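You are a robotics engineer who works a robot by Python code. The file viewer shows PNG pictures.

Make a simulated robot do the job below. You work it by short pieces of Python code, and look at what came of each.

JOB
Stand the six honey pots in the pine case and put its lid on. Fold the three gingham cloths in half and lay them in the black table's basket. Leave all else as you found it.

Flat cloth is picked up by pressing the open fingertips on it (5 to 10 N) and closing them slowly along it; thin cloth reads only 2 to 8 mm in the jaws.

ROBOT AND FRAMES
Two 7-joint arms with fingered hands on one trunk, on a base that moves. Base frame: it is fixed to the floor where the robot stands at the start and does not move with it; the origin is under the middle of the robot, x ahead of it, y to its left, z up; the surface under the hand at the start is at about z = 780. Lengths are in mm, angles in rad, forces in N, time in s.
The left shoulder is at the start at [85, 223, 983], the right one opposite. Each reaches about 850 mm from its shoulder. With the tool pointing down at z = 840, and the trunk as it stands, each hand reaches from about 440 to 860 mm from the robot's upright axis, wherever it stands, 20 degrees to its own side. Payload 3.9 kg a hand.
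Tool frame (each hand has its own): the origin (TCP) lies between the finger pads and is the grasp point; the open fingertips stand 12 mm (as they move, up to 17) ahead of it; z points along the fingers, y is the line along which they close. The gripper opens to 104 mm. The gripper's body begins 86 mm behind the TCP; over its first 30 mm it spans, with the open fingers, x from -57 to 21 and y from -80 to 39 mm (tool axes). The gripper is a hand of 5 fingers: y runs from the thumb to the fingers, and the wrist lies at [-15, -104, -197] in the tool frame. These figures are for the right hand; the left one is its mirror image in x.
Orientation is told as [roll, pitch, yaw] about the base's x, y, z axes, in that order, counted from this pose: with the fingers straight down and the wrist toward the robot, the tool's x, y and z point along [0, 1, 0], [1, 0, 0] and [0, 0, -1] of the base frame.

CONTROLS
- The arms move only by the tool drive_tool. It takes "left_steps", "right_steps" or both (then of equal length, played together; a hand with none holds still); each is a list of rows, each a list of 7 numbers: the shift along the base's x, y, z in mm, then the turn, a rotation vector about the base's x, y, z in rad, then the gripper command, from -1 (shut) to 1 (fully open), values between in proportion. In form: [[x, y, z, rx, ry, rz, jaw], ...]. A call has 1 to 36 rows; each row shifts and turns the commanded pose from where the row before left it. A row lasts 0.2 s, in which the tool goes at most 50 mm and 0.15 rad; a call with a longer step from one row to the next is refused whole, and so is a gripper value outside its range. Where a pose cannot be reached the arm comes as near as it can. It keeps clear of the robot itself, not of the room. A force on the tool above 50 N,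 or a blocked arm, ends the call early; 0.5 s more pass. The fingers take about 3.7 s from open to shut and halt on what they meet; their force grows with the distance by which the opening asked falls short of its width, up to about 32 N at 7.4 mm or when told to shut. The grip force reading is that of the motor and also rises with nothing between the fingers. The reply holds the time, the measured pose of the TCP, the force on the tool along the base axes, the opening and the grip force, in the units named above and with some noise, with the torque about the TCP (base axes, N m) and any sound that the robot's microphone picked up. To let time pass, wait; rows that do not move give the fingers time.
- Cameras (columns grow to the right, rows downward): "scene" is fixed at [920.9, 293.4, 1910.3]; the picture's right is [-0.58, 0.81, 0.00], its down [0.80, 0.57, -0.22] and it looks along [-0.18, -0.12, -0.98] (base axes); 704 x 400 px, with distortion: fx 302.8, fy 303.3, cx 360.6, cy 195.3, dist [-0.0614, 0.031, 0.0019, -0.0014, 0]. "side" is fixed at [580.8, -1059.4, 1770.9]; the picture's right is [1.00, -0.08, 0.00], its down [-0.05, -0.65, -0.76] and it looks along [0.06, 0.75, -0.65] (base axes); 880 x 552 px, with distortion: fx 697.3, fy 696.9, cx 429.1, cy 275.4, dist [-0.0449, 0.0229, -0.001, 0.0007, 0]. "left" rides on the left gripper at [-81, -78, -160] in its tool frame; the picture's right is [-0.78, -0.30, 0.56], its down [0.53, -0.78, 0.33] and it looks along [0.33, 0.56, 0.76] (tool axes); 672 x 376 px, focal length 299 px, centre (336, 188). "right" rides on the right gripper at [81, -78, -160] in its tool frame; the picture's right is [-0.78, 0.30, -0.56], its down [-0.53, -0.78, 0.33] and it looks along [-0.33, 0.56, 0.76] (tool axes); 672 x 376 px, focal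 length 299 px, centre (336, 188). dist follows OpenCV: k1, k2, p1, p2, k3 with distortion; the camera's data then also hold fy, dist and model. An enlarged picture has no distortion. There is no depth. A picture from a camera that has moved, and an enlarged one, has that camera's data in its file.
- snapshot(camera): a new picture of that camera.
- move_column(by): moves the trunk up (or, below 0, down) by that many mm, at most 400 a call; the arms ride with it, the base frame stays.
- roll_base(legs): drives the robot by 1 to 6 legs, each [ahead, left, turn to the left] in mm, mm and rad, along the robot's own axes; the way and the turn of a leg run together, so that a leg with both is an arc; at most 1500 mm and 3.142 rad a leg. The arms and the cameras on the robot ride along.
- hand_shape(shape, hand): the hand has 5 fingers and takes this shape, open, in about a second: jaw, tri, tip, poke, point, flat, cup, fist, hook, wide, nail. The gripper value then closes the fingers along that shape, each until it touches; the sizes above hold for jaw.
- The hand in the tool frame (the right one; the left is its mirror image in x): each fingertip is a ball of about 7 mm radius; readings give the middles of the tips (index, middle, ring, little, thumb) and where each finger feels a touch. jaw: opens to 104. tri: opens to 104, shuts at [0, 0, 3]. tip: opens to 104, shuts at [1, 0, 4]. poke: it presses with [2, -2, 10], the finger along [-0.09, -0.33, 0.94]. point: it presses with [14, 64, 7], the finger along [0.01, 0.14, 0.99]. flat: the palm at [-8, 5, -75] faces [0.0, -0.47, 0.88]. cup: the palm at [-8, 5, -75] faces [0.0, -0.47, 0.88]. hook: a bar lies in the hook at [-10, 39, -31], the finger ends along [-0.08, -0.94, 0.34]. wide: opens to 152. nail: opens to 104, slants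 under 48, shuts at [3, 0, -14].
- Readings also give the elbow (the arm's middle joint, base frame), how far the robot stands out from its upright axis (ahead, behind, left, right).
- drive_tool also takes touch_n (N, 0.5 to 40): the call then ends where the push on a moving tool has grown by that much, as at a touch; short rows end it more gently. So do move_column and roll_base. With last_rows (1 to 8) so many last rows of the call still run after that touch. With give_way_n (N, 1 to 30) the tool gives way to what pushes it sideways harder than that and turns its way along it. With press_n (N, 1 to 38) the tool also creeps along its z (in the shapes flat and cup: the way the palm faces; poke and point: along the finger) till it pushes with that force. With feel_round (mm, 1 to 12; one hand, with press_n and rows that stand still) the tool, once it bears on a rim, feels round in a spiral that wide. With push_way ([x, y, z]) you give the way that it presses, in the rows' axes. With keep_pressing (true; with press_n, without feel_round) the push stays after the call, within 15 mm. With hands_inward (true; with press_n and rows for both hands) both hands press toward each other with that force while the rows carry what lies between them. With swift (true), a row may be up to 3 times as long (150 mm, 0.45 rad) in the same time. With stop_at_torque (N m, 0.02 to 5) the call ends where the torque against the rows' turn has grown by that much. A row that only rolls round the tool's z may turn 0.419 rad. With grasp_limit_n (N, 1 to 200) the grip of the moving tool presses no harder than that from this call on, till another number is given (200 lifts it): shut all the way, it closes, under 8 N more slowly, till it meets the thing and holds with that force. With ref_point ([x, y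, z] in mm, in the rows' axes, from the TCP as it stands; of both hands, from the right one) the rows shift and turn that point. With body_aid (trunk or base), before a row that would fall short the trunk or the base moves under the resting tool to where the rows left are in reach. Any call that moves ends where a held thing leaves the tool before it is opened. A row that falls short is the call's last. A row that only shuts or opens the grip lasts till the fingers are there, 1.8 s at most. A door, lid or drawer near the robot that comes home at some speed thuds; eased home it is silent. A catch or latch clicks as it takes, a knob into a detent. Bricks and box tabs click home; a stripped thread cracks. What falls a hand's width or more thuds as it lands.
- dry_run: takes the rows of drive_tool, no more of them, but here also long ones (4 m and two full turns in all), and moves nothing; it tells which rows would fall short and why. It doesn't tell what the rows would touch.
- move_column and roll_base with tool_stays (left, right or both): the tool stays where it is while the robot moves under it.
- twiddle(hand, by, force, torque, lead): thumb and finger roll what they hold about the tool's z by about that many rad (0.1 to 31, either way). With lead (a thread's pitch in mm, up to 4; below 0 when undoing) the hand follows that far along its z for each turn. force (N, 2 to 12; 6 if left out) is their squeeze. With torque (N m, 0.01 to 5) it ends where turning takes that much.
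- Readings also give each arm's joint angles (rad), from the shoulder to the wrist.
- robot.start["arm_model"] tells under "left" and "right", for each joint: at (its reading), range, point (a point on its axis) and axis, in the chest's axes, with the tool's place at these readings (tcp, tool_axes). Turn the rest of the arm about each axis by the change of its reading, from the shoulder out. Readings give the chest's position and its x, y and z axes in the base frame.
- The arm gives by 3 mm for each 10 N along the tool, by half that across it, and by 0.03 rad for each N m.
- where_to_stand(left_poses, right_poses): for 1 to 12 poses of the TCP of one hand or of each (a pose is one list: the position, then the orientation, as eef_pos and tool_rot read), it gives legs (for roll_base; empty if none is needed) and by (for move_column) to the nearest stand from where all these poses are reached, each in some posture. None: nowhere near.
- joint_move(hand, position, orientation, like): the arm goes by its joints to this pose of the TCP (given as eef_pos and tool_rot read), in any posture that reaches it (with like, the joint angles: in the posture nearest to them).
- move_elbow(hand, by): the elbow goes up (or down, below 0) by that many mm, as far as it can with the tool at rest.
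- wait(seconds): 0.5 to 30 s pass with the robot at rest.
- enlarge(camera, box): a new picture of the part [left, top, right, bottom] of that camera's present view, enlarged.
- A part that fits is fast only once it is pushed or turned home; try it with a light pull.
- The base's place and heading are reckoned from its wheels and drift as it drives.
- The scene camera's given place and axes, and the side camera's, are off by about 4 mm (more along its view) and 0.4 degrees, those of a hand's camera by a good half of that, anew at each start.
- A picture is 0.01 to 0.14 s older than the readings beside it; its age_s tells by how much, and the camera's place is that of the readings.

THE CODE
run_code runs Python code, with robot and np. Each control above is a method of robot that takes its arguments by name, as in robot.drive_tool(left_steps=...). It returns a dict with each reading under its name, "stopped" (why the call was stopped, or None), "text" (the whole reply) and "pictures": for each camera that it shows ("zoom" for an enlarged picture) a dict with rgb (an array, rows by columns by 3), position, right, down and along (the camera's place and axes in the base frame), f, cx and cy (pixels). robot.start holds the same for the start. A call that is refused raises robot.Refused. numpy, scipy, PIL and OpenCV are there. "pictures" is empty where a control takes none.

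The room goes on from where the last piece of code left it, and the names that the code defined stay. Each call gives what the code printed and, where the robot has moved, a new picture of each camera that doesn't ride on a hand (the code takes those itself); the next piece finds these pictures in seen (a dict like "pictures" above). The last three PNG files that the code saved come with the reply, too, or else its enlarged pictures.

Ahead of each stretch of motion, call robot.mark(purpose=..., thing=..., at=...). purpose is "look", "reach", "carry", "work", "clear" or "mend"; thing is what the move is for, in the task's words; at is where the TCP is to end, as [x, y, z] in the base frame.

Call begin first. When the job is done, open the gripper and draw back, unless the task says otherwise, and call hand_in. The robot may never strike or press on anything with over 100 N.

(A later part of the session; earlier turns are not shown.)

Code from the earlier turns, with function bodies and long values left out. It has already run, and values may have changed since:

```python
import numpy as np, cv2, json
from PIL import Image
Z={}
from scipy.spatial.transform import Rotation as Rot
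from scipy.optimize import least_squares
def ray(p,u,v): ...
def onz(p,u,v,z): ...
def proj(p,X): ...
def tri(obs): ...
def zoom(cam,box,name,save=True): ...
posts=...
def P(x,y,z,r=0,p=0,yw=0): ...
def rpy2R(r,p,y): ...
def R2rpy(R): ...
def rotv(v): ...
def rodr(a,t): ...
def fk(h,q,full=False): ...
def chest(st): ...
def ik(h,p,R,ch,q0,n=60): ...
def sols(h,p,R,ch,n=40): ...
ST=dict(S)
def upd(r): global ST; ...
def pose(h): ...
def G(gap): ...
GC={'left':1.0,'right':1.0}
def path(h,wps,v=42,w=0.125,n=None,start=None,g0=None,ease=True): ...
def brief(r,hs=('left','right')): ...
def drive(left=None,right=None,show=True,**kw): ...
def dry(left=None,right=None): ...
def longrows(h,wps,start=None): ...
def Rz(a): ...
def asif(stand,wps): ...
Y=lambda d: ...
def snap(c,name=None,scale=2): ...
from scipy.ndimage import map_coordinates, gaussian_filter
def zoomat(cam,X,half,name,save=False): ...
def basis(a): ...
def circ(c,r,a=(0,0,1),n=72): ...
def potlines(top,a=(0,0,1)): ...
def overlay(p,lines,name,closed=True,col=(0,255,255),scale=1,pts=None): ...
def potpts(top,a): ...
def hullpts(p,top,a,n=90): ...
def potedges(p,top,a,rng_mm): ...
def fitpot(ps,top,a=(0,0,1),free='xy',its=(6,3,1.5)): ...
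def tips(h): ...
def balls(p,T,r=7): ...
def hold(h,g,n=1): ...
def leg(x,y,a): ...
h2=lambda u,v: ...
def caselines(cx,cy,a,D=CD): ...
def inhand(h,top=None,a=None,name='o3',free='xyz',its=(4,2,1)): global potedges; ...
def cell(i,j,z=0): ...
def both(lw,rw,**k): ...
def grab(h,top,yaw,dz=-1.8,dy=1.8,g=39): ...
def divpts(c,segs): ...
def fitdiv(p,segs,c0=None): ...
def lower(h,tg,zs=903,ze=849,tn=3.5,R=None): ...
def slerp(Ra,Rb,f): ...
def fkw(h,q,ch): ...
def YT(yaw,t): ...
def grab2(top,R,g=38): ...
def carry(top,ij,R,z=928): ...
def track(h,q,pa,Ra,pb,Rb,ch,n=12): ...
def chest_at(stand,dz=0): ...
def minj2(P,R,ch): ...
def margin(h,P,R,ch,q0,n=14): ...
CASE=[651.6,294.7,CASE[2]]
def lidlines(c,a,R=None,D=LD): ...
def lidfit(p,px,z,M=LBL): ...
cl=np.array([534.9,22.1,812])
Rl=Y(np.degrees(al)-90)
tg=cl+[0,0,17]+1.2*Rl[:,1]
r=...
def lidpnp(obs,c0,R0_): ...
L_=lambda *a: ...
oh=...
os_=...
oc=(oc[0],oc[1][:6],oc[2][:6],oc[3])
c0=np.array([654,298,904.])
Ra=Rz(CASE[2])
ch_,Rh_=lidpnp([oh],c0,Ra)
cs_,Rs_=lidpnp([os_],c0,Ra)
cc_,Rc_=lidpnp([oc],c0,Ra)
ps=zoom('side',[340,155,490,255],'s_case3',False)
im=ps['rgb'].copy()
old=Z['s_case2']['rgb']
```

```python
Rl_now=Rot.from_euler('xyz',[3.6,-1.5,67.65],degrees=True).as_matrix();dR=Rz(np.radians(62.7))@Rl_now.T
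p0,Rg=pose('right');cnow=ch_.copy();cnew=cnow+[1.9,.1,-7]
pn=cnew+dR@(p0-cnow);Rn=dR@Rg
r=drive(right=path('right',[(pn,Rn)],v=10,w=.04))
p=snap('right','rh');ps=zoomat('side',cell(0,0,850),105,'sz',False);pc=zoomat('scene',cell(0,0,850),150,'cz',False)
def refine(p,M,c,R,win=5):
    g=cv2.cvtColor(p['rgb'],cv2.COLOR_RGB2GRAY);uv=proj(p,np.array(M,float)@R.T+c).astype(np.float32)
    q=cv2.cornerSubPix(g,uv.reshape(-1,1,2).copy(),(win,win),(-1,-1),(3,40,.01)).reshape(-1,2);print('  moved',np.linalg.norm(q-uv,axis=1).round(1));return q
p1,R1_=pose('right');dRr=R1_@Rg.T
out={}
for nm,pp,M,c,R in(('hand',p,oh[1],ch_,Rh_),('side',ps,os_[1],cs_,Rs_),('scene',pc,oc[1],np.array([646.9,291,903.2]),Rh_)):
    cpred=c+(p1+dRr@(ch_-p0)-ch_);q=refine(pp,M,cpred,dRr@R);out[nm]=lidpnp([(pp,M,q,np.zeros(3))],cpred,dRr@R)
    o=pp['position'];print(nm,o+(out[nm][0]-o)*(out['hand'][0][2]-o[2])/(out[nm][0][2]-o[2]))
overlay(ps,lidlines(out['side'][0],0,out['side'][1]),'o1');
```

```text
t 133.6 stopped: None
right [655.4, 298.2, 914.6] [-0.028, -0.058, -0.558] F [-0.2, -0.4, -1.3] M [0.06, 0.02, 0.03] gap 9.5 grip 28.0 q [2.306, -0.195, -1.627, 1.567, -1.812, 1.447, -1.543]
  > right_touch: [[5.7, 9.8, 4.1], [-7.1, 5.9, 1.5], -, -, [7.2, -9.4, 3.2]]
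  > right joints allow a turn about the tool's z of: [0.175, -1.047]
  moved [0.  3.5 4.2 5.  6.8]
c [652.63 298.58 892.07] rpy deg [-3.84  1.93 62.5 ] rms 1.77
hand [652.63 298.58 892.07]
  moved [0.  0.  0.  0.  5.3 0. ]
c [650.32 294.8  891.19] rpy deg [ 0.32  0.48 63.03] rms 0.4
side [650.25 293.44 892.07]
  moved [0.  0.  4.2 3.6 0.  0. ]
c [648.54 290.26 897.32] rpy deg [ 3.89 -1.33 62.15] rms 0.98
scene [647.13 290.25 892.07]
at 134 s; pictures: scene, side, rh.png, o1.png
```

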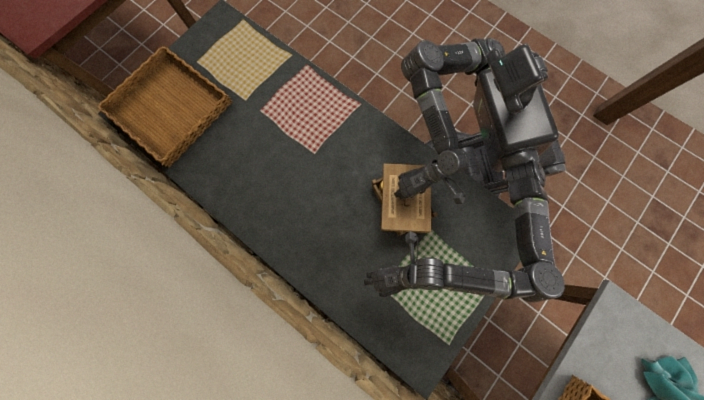

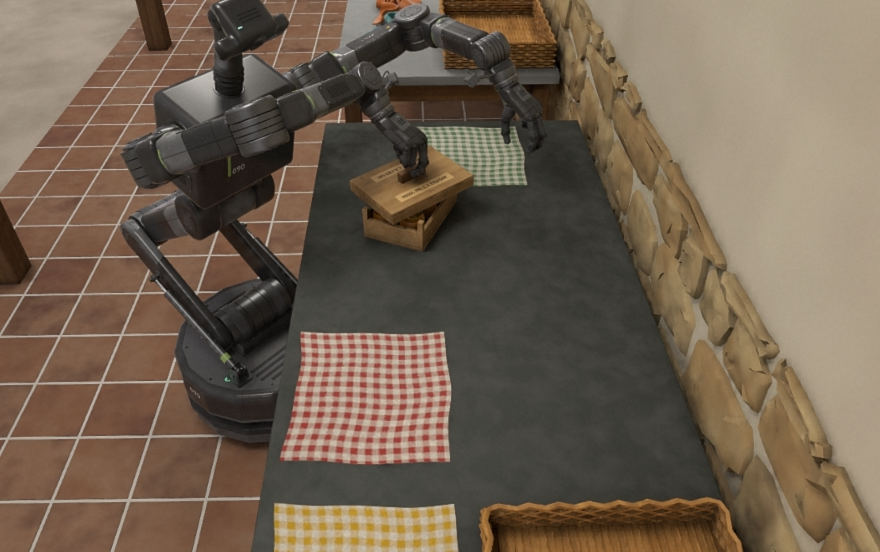

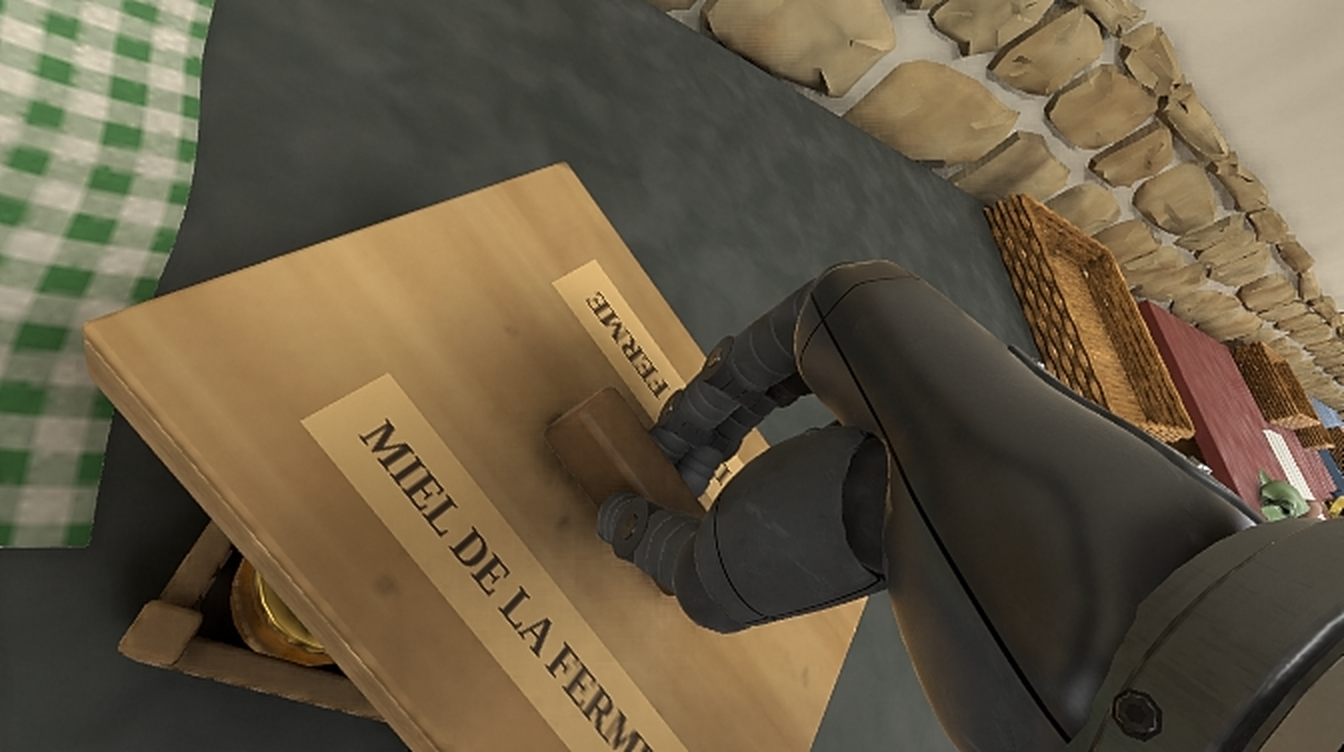

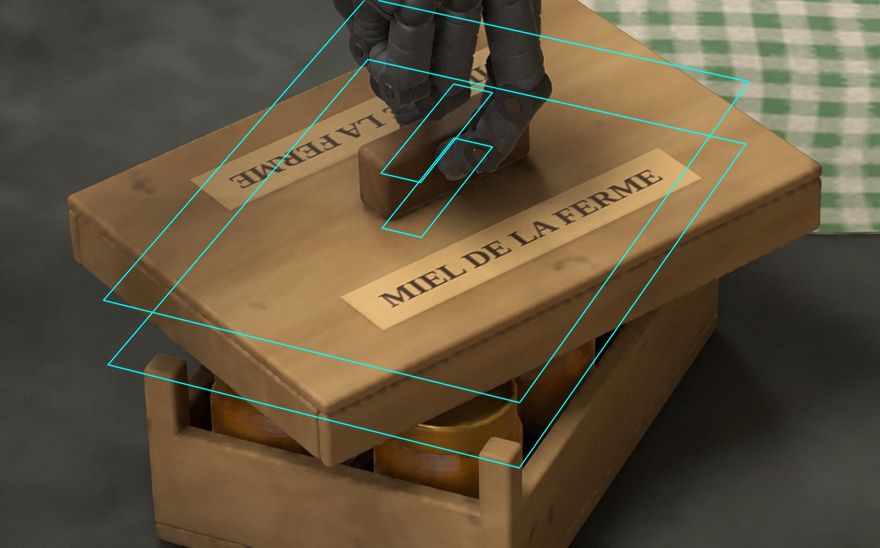

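```python
print(ST['right_fingertips'])
oh2=(Z['rh'],L_((74.7,60.7),(74.7,35.2),(74.7,-35.2),(74.7,-60.7)),[h2(*q) for q in[(300,421),(388,373),(552,282),(595,259)]],np.zeros(3))
cH,RH=lidpnp([oh2],np.array([652,299,897.]),Rz(np.radians(36)))
for i in range(2):
    r=upd(robot.wait(seconds=0.7));print(r['t'],r['right_fingertips'],r.get('right_touch'),r['right_grip_force'],r['right_finger_gap'],r['right_contact_force'])
    p=snap('right','rh%d'%i)
overlay(p,lidlines(cH,0,RH),'rh1',scale=2);
```

```text
[[4.2, 13.2, 4.4], [-9.6, 9.7, 3.0], [-24.8, -4.6, -66.1], [-37.7, -4.6, -69.4], [7.4, -13.8, 2.1]]
c [655.65 304.12 899.93] rpy deg [ 2.51  0.3  35.4 ] rms 0.09
134.3 [[4.2, 13.2, 4.4], [-8.3, 10.5, 3.0], [-24.8, -4.6, -66.1], [-37.7, -4.6, -69.4], [4.9, -14.1, 1.1]] [[6.0, 9.1, 4.2], [-6.0, 7.1, 3.0], None, None, [4.0, -10.0, 2.8]] 26.6 9.2 [1.2, 0.5, -0.9]
135.0 [[1.6, 12.8, 3.6], [-8.8, 11.1, 2.6], [-24.8, -4.6, -66.1], [-37.7, -4.6, -69.4], [3.0, -14.3, 1.9]] [[2.8, 8.4, 4.4], [-7.1, 8.4, 2.7], None, None, [2.1, -9.7, 2.4]] 27.4 10.5 [1.6, 1.4, -0.6]
at 135 s; pictures: scene, side, rh0.png, rh1.png
```

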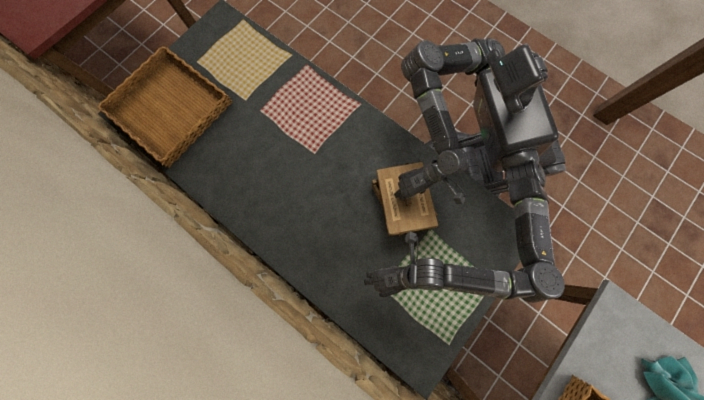

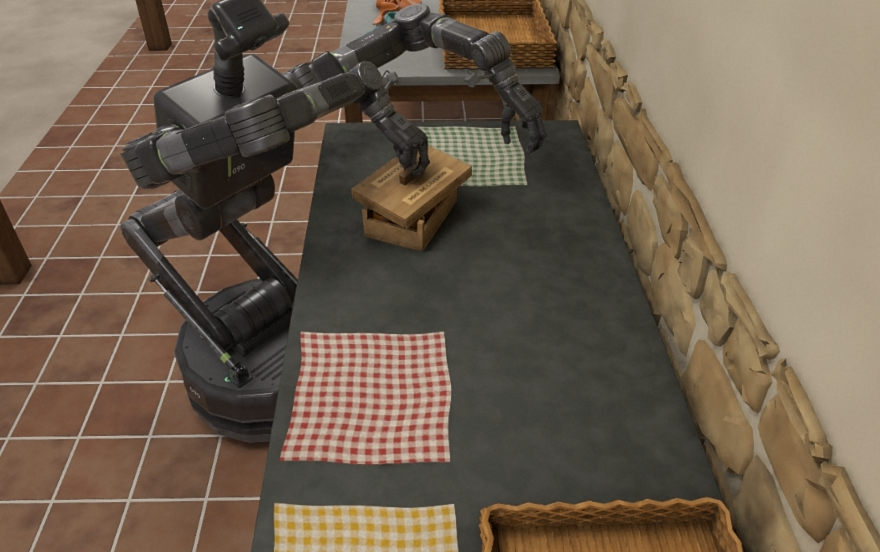

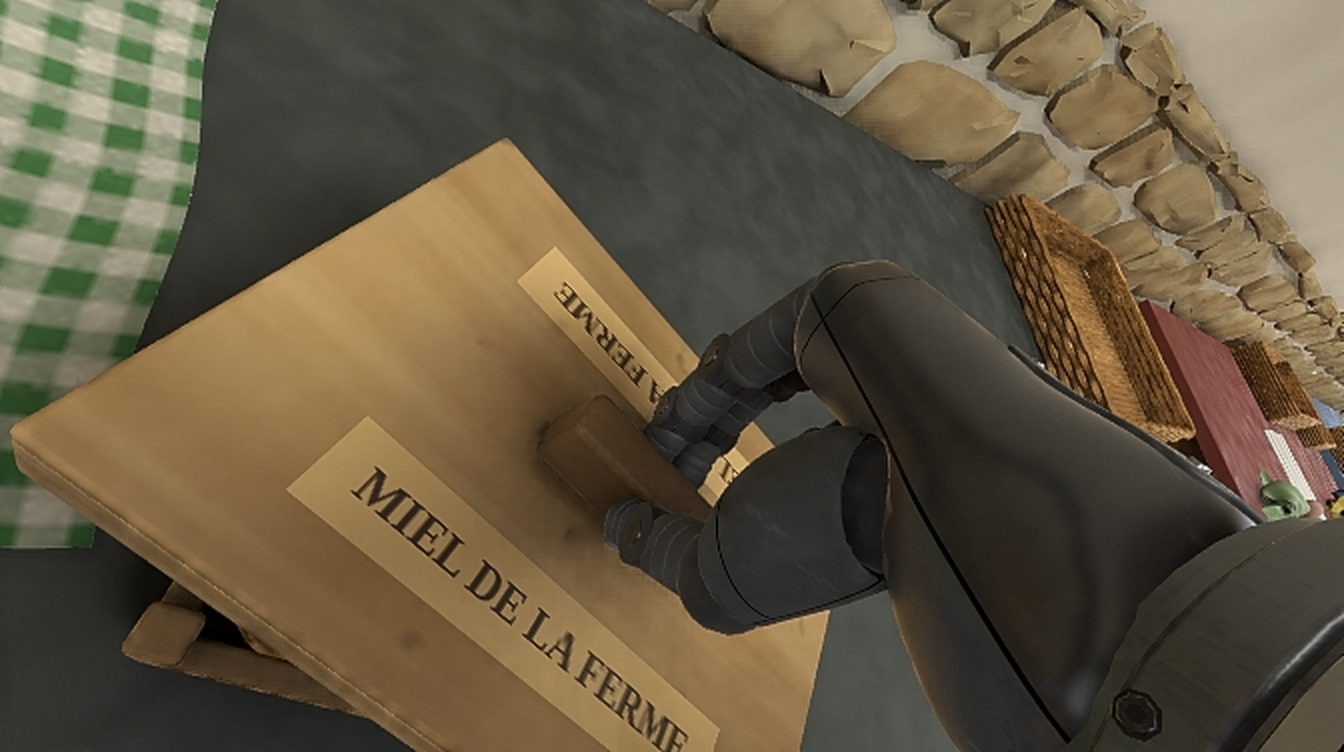

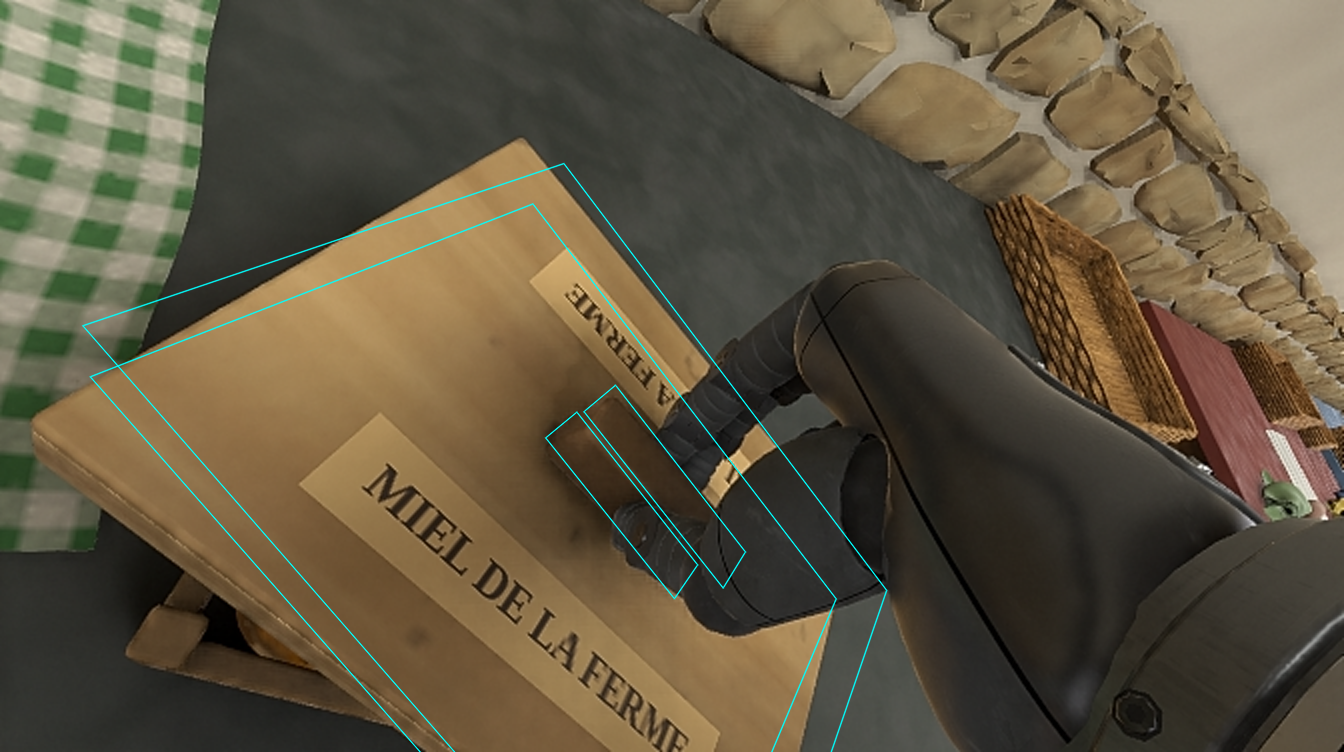

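```python
robot.mark(purpose='mend',thing='lid, swivelled in the fingers',at=[655,298,887])
def lidtrack(p,c,R,name=None):
    """find the lid in a hand picture: search heading and place on the label edges, then refine"""
    g=gaussian_filter(p['rgb'].astype(float).sum(2),.8);gx,gy=np.gradient(g,axis=1),np.gradient(g,axis=0)
    segs=[((74.7,60.7),(-40,60.7),(0,1)),((74.7,35.2),(-20,35.2),(0,-1)),((74.7,35.2),(74.7,60.7),(1,0)),((74.7,-35.2),(74.7,-60.7),(1,0)),((74.7,-35.2),(35,-35.2),(0,1)),((74.7,-60.7),(35,-60.7),(0,-1)),((116.3,-75),(116.3,20),(1,0)),((110,-81.3),(50,-81.3),(0,-1))]
    M=np.vstack([np.c_[np.linspace(a,b,14)[1:-1],np.zeros(12)] for a,b,n in segs]);N=np.vstack([np.tile([*n,0],(12,1)) for a,b,n in segs])
    def score(c,R,d):
        a=proj(p,(M-d*N)@R.T+c);b=proj(p,(M+d*N)@R.T+c);f=lambda uv:map_coordinates(g,[uv[:,1],uv[:,0]],order=1,mode='nearest');return np.clip(f(a)-f(b),-20,70).mean()
    best=max(((score(c+[dx,dy,0],Rz(np.radians(a))@R,3),dx,dy,a) for a in np.arange(-36,37,2.) for dx in(-6,-3,0,3,6) for dy in(-6,-3,0,3,6)))
    c=c+[best[1],best[2],0];R=Rz(np.radians(best[3]))@R
    for rg in(6,3,1.5):
        t=np.arange(-rg,rg+.01,.15);E=[]
        for m,n in zip(M,N):
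            uv=proj(p,(m+np.outer(t,n))@R.T+c);v=map_coordinates(g,[uv[:,1],uv[:,0]],order=1,mode='nearest');E.append(uv[(-np.gradient(v)).argmax()])
        D=np.array([ray(p,*e)[1] for e in E]);o=p['position']
        def res(x):
            RR=rotv(x[3:]/100)@R;cc=c+x[:3];k=((cc-o)@RR[:,2])/(D@RR[:,2]);X=(o+k[:,None]*D-cc)@RR;return np.r_[((X-M)*N).sum(1),.03*x]
        so=least_squares(res,np.zeros(6),loss='cauchy',f_scale=.4);c=c+so.x[:3];R=rotv(so.x[3:]/100)@R
    print('lid',c,np.degrees(Rot.from_matrix(R).as_euler('xyz')),'res',np.median(np.abs(so.fun)).round(2))
    if name: overlay(p,lidlines(c,0,R),name,scale=2,pts=E)
    return c,R
cH,RH=lidtrack(p,np.array([654,301,899.]),Rz(np.radians(44)))
r=drive(right=hold('right',G(3),3),grasp_limit_n=12);print(r['right_fingertips'])
p=snap('right');cH,RH=lidtrack(p,cH,RH)
for i in range(2):
    r=upd(robot.wait(seconds=0.6));print(r['t'],r['right_fingertips'],r['right_grip_force'],r['right_finger_gap'],r['right_contact_force'])
    p=snap('right');cH,RH=lidtrack(p,cH,RH,'o1')
```

```text
lid [656.29 303.17 897.94] [ 2.23 -5.09 45.2 ] res 0.15
t 136.1 stopped: None
right [655.9, 299.0, 915.1] [-0.024, -0.056, -0.564] F [1.5, 2.3, 0.3] M [0.08, 0.09, -0.19] gap 12.0 grip 12.8 q [2.306, -0.197, -1.627, 1.564, -1.808, 1.449, -1.539]
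  > left_mean force: [-0.12, -0.2, 0.02]
  > right_mean force: [1.62, 2.44, 0.13]
  > right_touch: [[10.5, 9.0, 3.7], [-8.3, 7.1, 3.0], -, -, [-1.9, -11.1, 3.4]]
  > right joints allow a turn about the tool's z of: [0.175, -1.047]
[[10.6, 13.3, 5.1], [-8.4, 11.9, 3.6], [-24.8, -4.6, -66.1], [-37.7, -4.6, -69.4], [-0.9, -15.2, 2.3]]
lid [655.86 305.89 897.58] [ 6.93 -8.01 49.73] res 0.16
136.7 [[9.5, 14.5, 5.4], [-8.4, 11.9, 3.6], [-24.8, -4.6, -66.1], [-37.7, -4.6, -69.4], [-0.8, -15.6, 3.3]] 12.0 12.0 [1.7, 2.3, 0.3]
lid [656.03 305.65 897.46] [ 6.96 -8.04 49.73] res 0.15
137.3 [[9.0, 12.4, 5.1], [-8.4, 11.9, 3.6], [-24.8, -4.6, -66.1], [-37.7, -4.6, -69.4], [-0.8, -15.6, 3.3]] 11.6 11.8 [1.7, 2.1, 0.0]
lid [655.77 305.85 897.73] [ 7.25 -7.96 49.74] res 0.15
at 137 s; pictures: scene, side, o1.png
```

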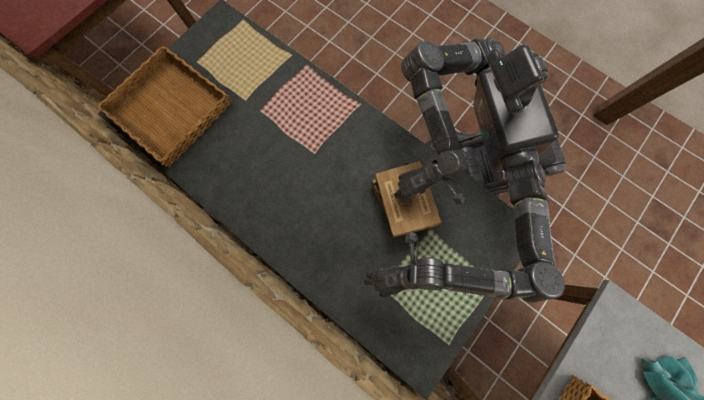

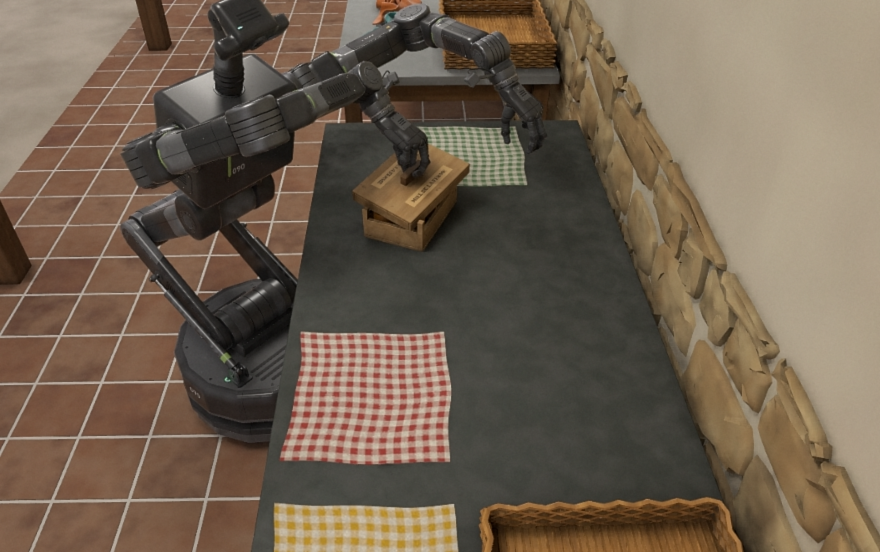

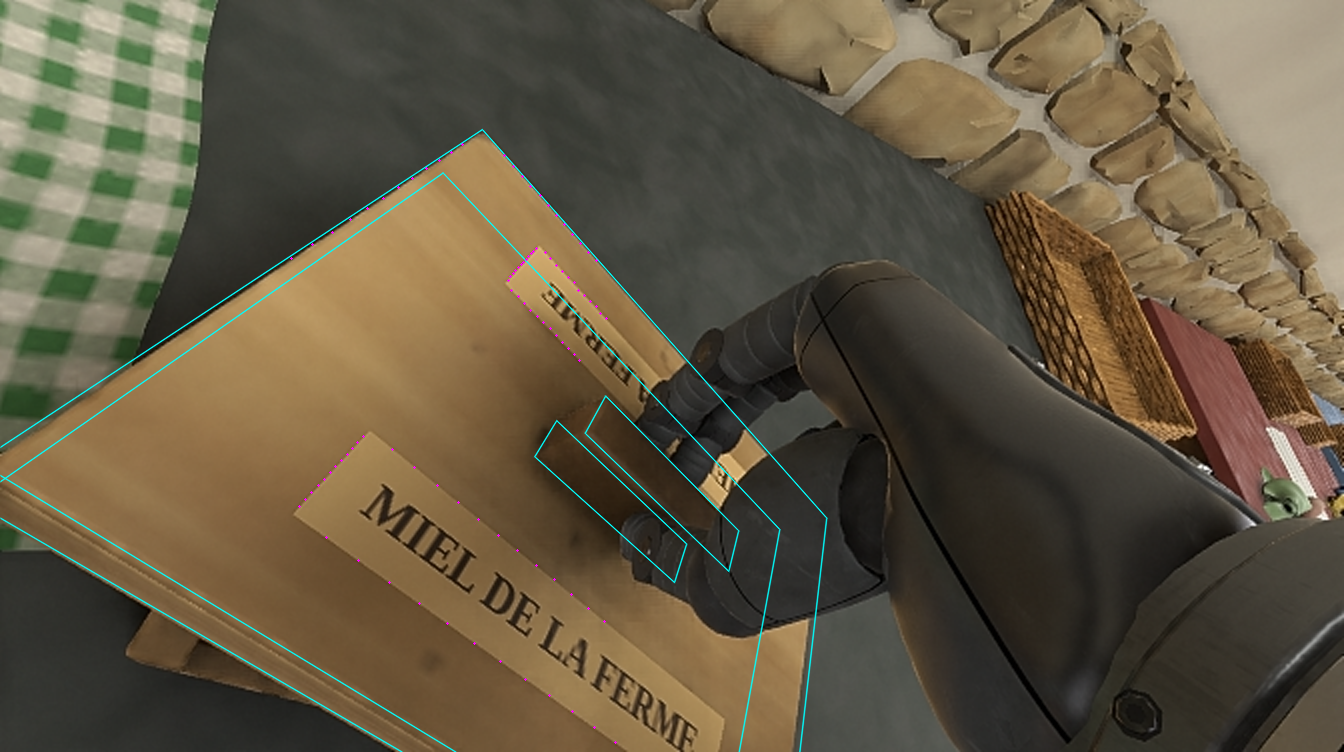

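```python
def lidmove(cH,RH,ctar,Rtar,v=8,w=.03):
    p0,Rg=pose('right');dR=Rtar@RH.T;r=drive(right=path('right',[(np.array(ctar)+dR@(p0-cH),dR@Rg)],v=v,w=w));p1,R1=pose('right');d=R1@Rg.T
    return r,p1+d@(cH-p0),d@RH
r,cH,RH=lidmove(cH,RH,cH+[0,0,12],Rot.from_euler('xyz',[1.5,-1.5,49.7],degrees=True).as_matrix());print(r['right_fingertips'])
p=snap('right');cH,RH=lidtrack(p,cH,RH)
r=upd(robot.wait(seconds=0.6));print(r['t'],r['right_fingertips'],r['right_grip_force'],r['right_finger_gap'],r['right_contact_force'],r['right_moment'])
p=snap('right');cH,RH=lidtrack(p,cH,RH,'o1');ps=zoomat('side',cell(0,0,850),125,'sz',True)
```

```text
t 139.1 stopped: None
right [655.4, 300.2, 926.9] [-0.152, -0.141, -0.555] F [-1.0, 0.7, -1.6] M [0.08, 0.06, -0.08] gap 10.8 grip 12.0 q [2.377, -0.272, -1.649, 1.531, -1.82, 1.524, -1.562]
  > right_touch: [[9.3, 7.4, 4.1], [-8.3, 7.2, 2.7], -, -, [-2.7, -11.0, 4.0]]
  > right joints allow a turn about the tool's z of: [0.0, -1.047]
[[8.2, 12.2, 5.0], [-8.4, 11.9, 3.6], [-24.8, -4.6, -66.1], [-37.7, -4.6, -69.4], [-0.1, -16.2, 3.1]]
lid [654.49 306.97 908.6 ] [ 5.94 -8.8  52.52] res 0.14
139.7 [[8.2, 12.2, 5.0], [-8.4, 11.9, 3.6], [-24.8, -4.6, -66.1], [-37.7, -4.6, -69.4], [-0.1, -16.2, 3.1]] 12.0 10.8 [-1.1, 0.5, -1.4] [0.09, 0.02, -0.04]
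lid [654.85 307.22 908.42] [ 5.09 -8.61 52.4 ] res 0.13
at 140 s; pictures: scene, side, o1.png, sz.png
```

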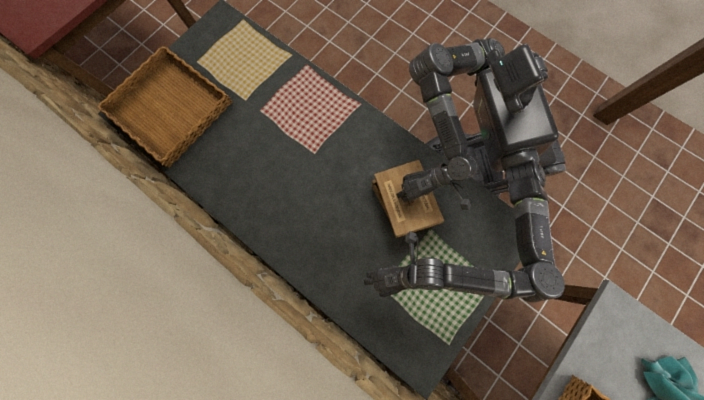

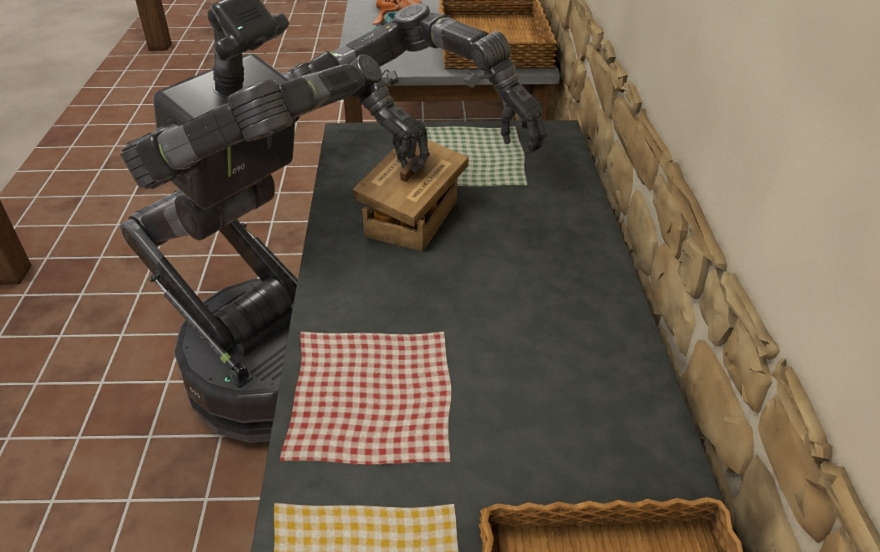

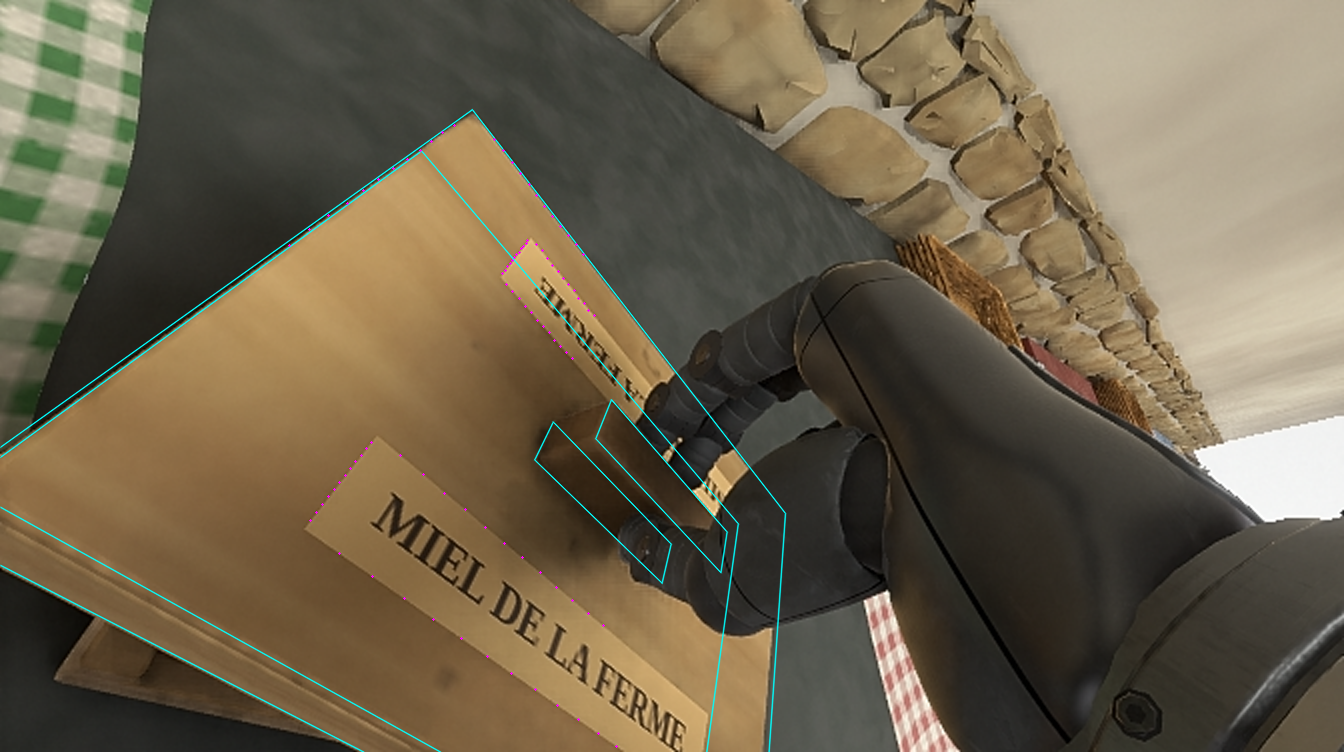

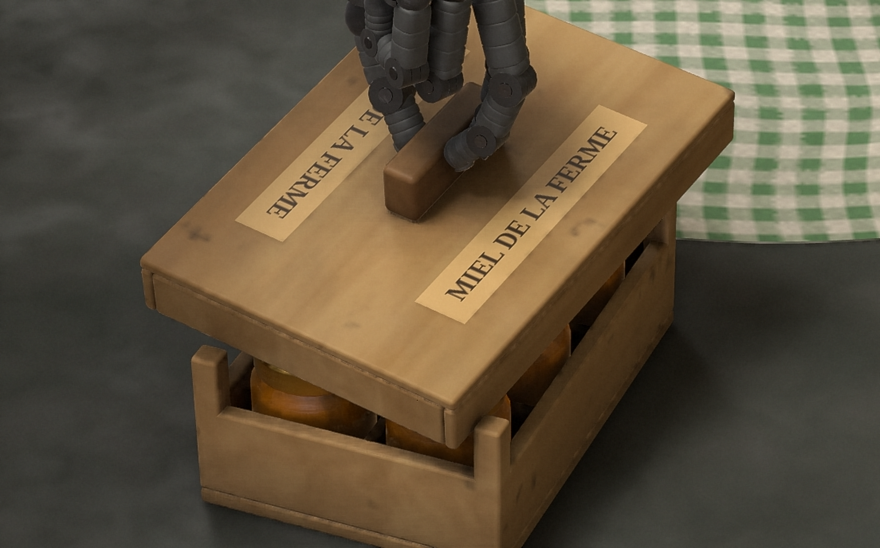

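```python
p0,Rg=pose('right');dR=Rz(np.radians(10.3));ct=np.array([653.3,299.8,921])
rows=path('right',[(p0+[0,0,11],Rg),(ct+dR@(p0-cH),dR@Rg)],v=7,w=.035);dry(right=rows)
r=drive(right=rows);print(r['right_fingertips']);p1,R1=pose('right');d=R1@Rg.T;cH,RH=p1+d@(cH-p0),d@RH
p=snap('right');cH,RH=lidtrack(p,cH,RH)
r=upd(robot.wait(seconds=0.5));print(r['right_contact_force'],r['right_moment'])
p=snap('right');cH,RH=lidtrack(p,cH,RH,'o1');ps=zoomat('side',cell(0,0,860),125,'sz',True)
```

```text
every row is in reach
t 141.8 stopped: None
right [654.9, 293.6, 939.7] [-0.152, -0.143, -0.374] F [-0.2, -0.5, -1.0] M [0.09, 0.03, 0.06] gap 11.8 grip 12.4 q [2.367, -0.176, -1.621, 1.609, -1.855, 1.419, -1.71]
  > right_touch: [[8.3, 7.7, 4.4], [-8.0, 5.3, 3.5], -, -, [0.3, -11.1, 4.2]]
  > right joints allow a turn about the tool's z of: [0.175, -0.873]
[[7.8, 12.7, 4.1], [-9.1, 12.0, 4.2], [-24.8, -4.6, -66.1], [-37.7, -4.6, -69.4], [0.7, -16.2, 2.6]]
lid [655.3  298.74 920.86] [-1.91 -5.91 62.53] res 0.14
[-0.3, -0.2, -1.1] [0.05, 0.02, 0.04]
lid [654.98 298.53 920.97] [-1.58 -5.65 63.7 ] res 0.15
at 142 s; pictures: scene, side, o1.png, sz.png
```

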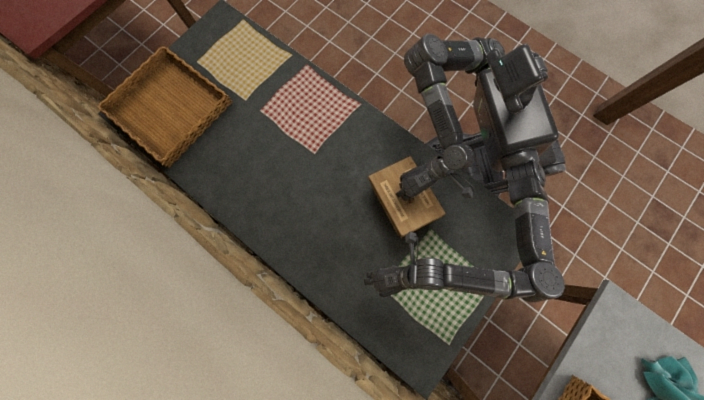

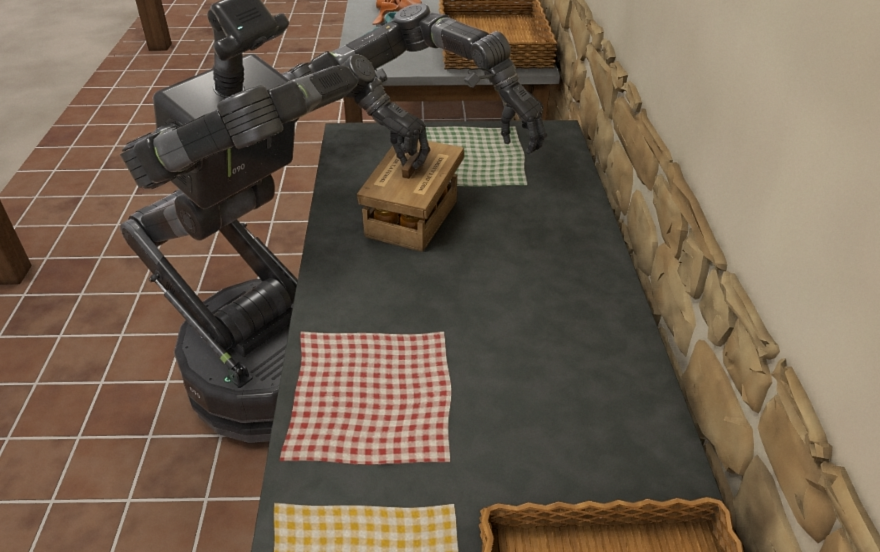

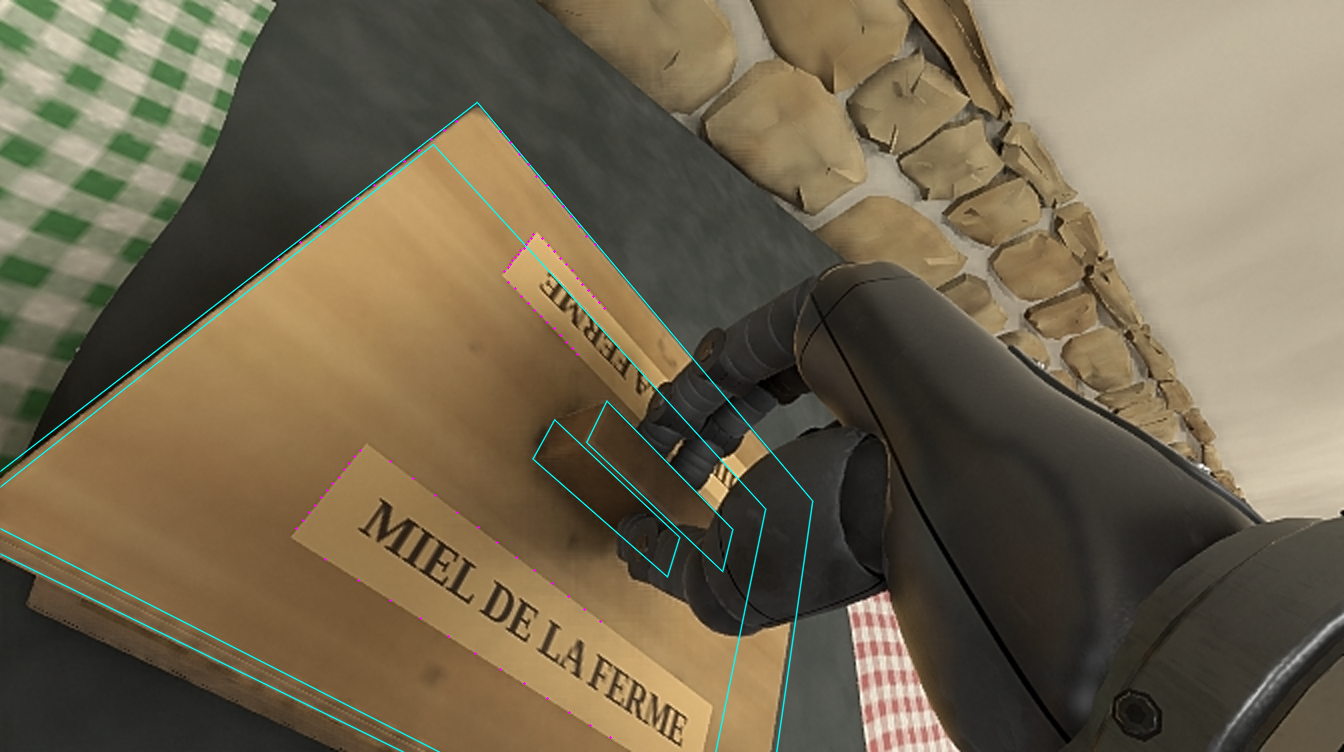

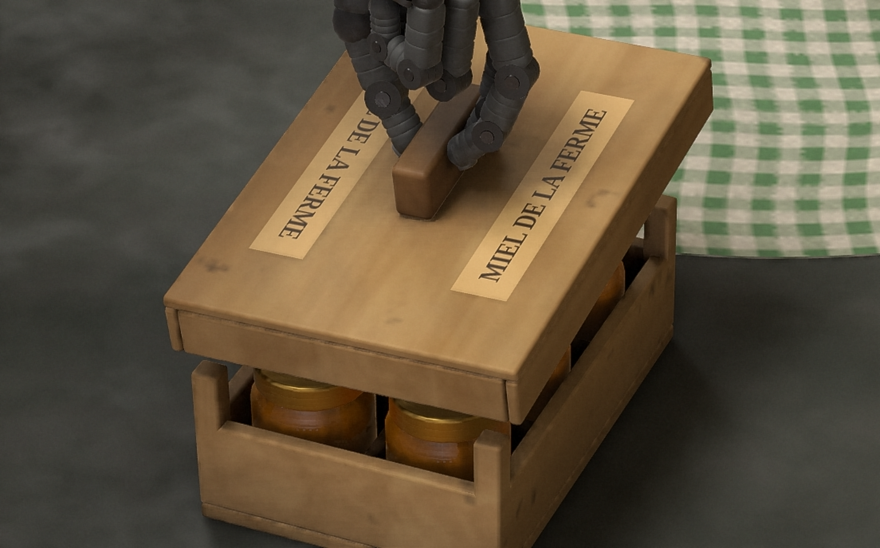

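```python
ps=zoom('side',[340,155,490,255],'s_case3',False);im=ps['rgb'].copy();im[...,1]=Z['s_case2']['rgb'][...,1];Image.fromarray(im).save('o2.png')
robot.mark(purpose='carry',thing='lid onto the pine case',at=[653,297,888])
d=np.array([652.6,297.7])-cH[:2];g=GC['right']
p0,Rg=pose('right')
r=drive(right=[[d[0]/2,d[1]/2,-3,0,0,-.003,g]]*2+[[0,0,-4,0,0,0,g]]*7,touch_n=2.5);p1,R1=pose('right');dd=R1@Rg.T;cH,RH=p1+dd@(cH-p0),dd@RH
p=snap('right');cH,RH=lidtrack(p,cH,RH,'o1');ps=zoomat('side',cell(0,0,850),110,'sz',True)
```

```text
t 144.5 stopped: None
right [652.4, 292.6, 906.1] [-0.153, -0.143, -0.384] F [-0.1, -0.4, -0.9] M [0.08, 0.05, 0.05] gap 11.8 grip 12.2 q [2.285, -0.183, -1.634, 1.655, -1.944, 1.454, -1.655]
  > right_touch: [[8.3, 8.3, 3.6], [-8.2, 6.7, 3.0], -, -, [0.4, -10.9, 3.9]]
  > right joints allow a turn about the tool's z of: [0.349, -1.047]
lid [652.43 297.62 887.84] [-1.49 -5.57 63.33] res 0.15
at 144 s; pictures: scene, side, o2.png, o1.png, sz.png
```

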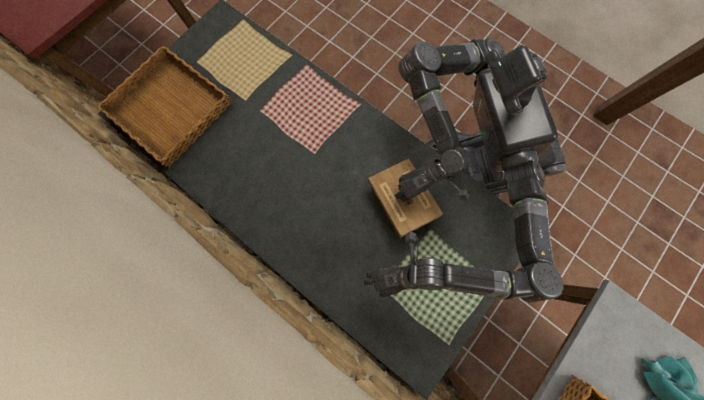

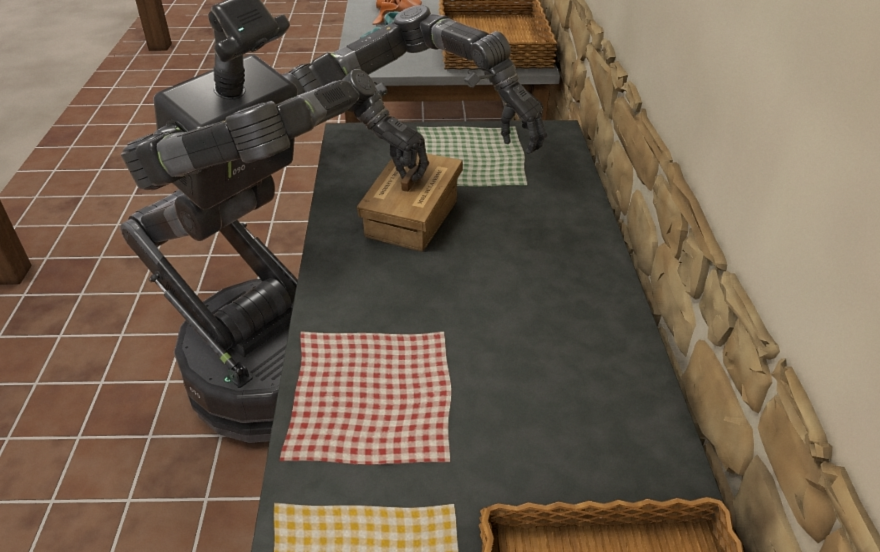

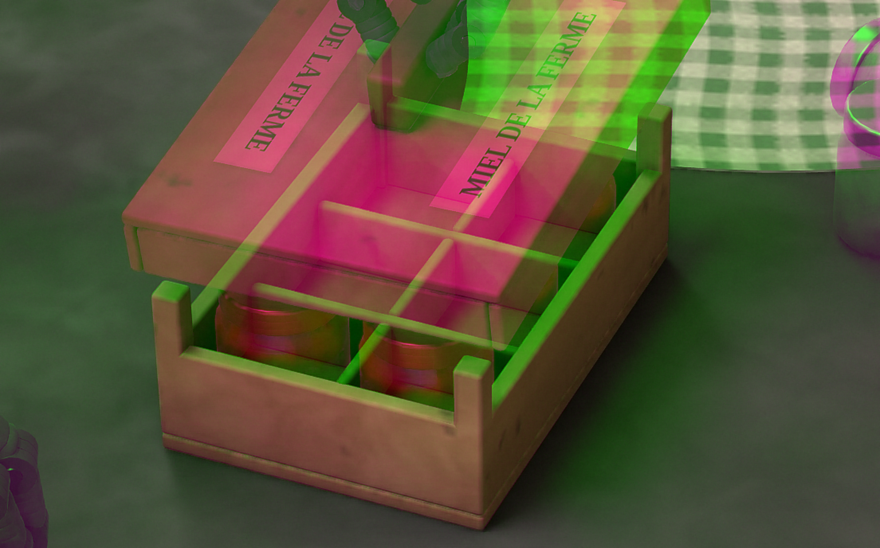

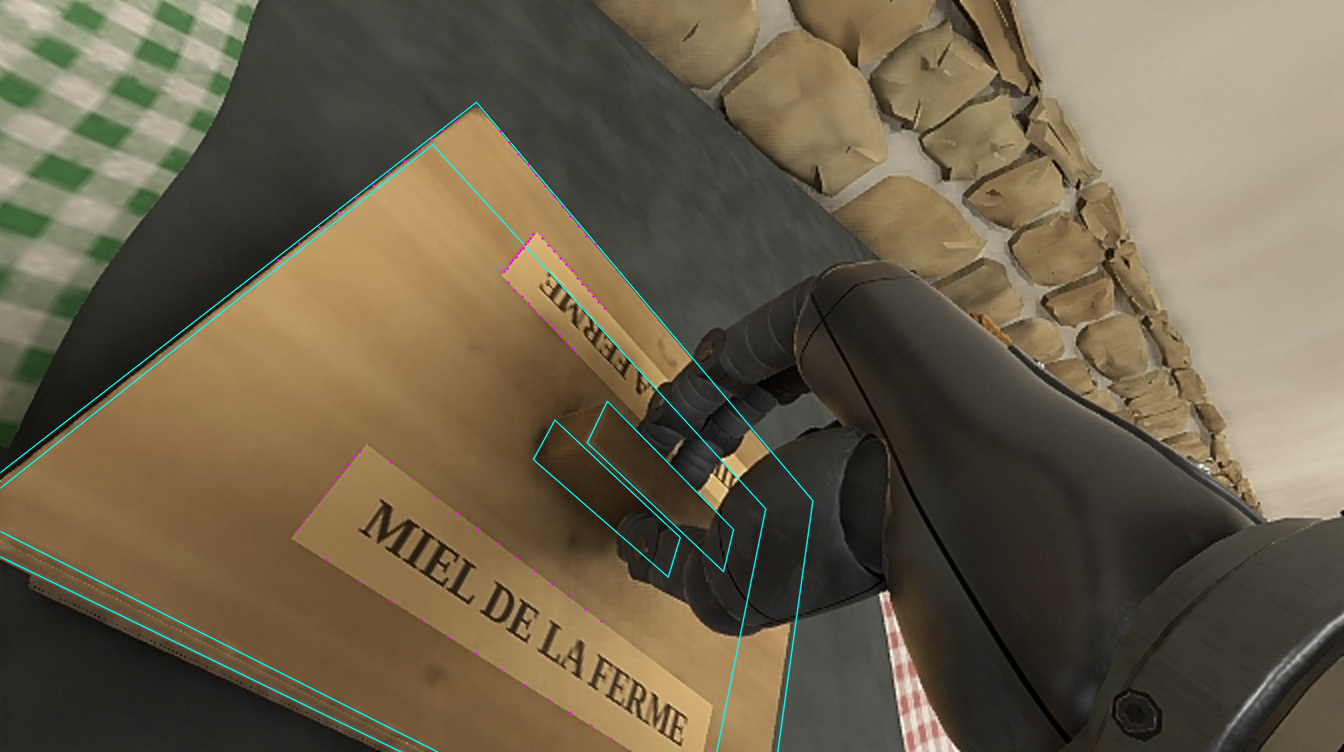

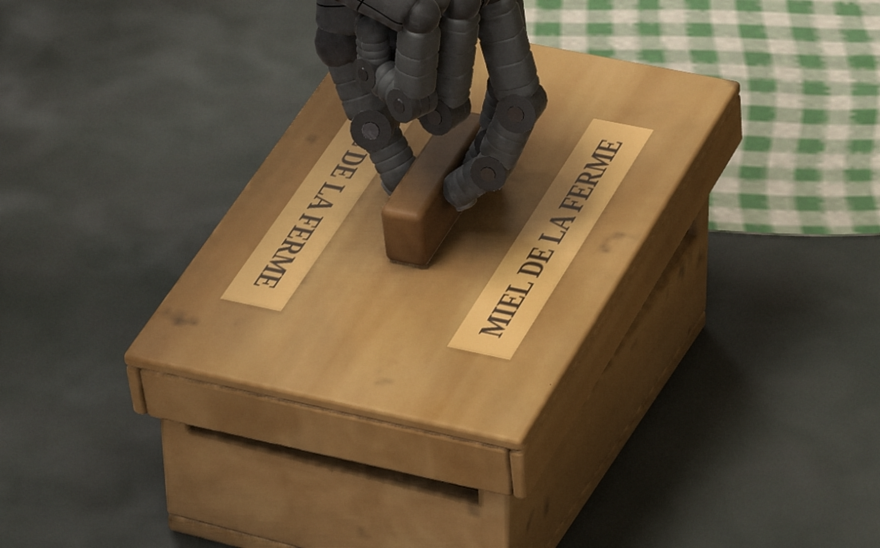

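```python
u3=np.array([np.cos(CASE[2]),np.sin(CASE[2]),0]);v3=np.array([u3[1],-u3[0],0])
rv=-v3*np.radians(2.5)/4;print((rotv(rv*4)@RH)[:,0])
robot.mark(purpose='work',thing='press the lid home on the pine case',at=[653,294,888])
p0,Rg=pose('right')
r=drive(right=[[*(u3[:2]*.55),-3,*rv,g]]*4+[[0,0,-2,0,0,0,g]]*6,touch_n=6);p1,R1=pose('right');dd=R1@Rg.T;cH,RH=p1+dd@(cH-p0),dd@RH
p=snap('right');cH,RH=lidtrack(p,cH,RH,'o1');ps=zoomat('side',cell(0,0,850),110,'sz',True)
```

```text
[0.45 0.89 0.05]
t 147.2 stopped: stopped in row 10 (right hand): the force on the tool changed by as much as was asked; the commanded pose now lies on the row's line, as far along as the tool got
right [653.4, 294.5, 887.1] [-0.199, -0.138, -0.377] F [0.0, -0.2, 0.8] M [0.08, 0.06, 0.01] gap 12.0 grip 12.0 q [2.211, -0.218, -1.635, 1.639, -2.011, 1.511, -1.672]
  > right_touch: [[8.8, 7.7, 4.2], [-8.9, 7.3, 3.9], -, -, [-0.4, -9.8, 3.7]]
  > right joints allow a turn about the tool's z of: [0.349, -1.047]
  > stopped in row 10 (right hand): the force on the tool changed by as much as was asked; the commanded pose now lies on the row's line, as far along as the tool got
lid [652.61 298.26 868.59] [ 0.39  0.07 64.36] res 0.14
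at 147 s; pictures: scene, side, o1.png, sz.png
```

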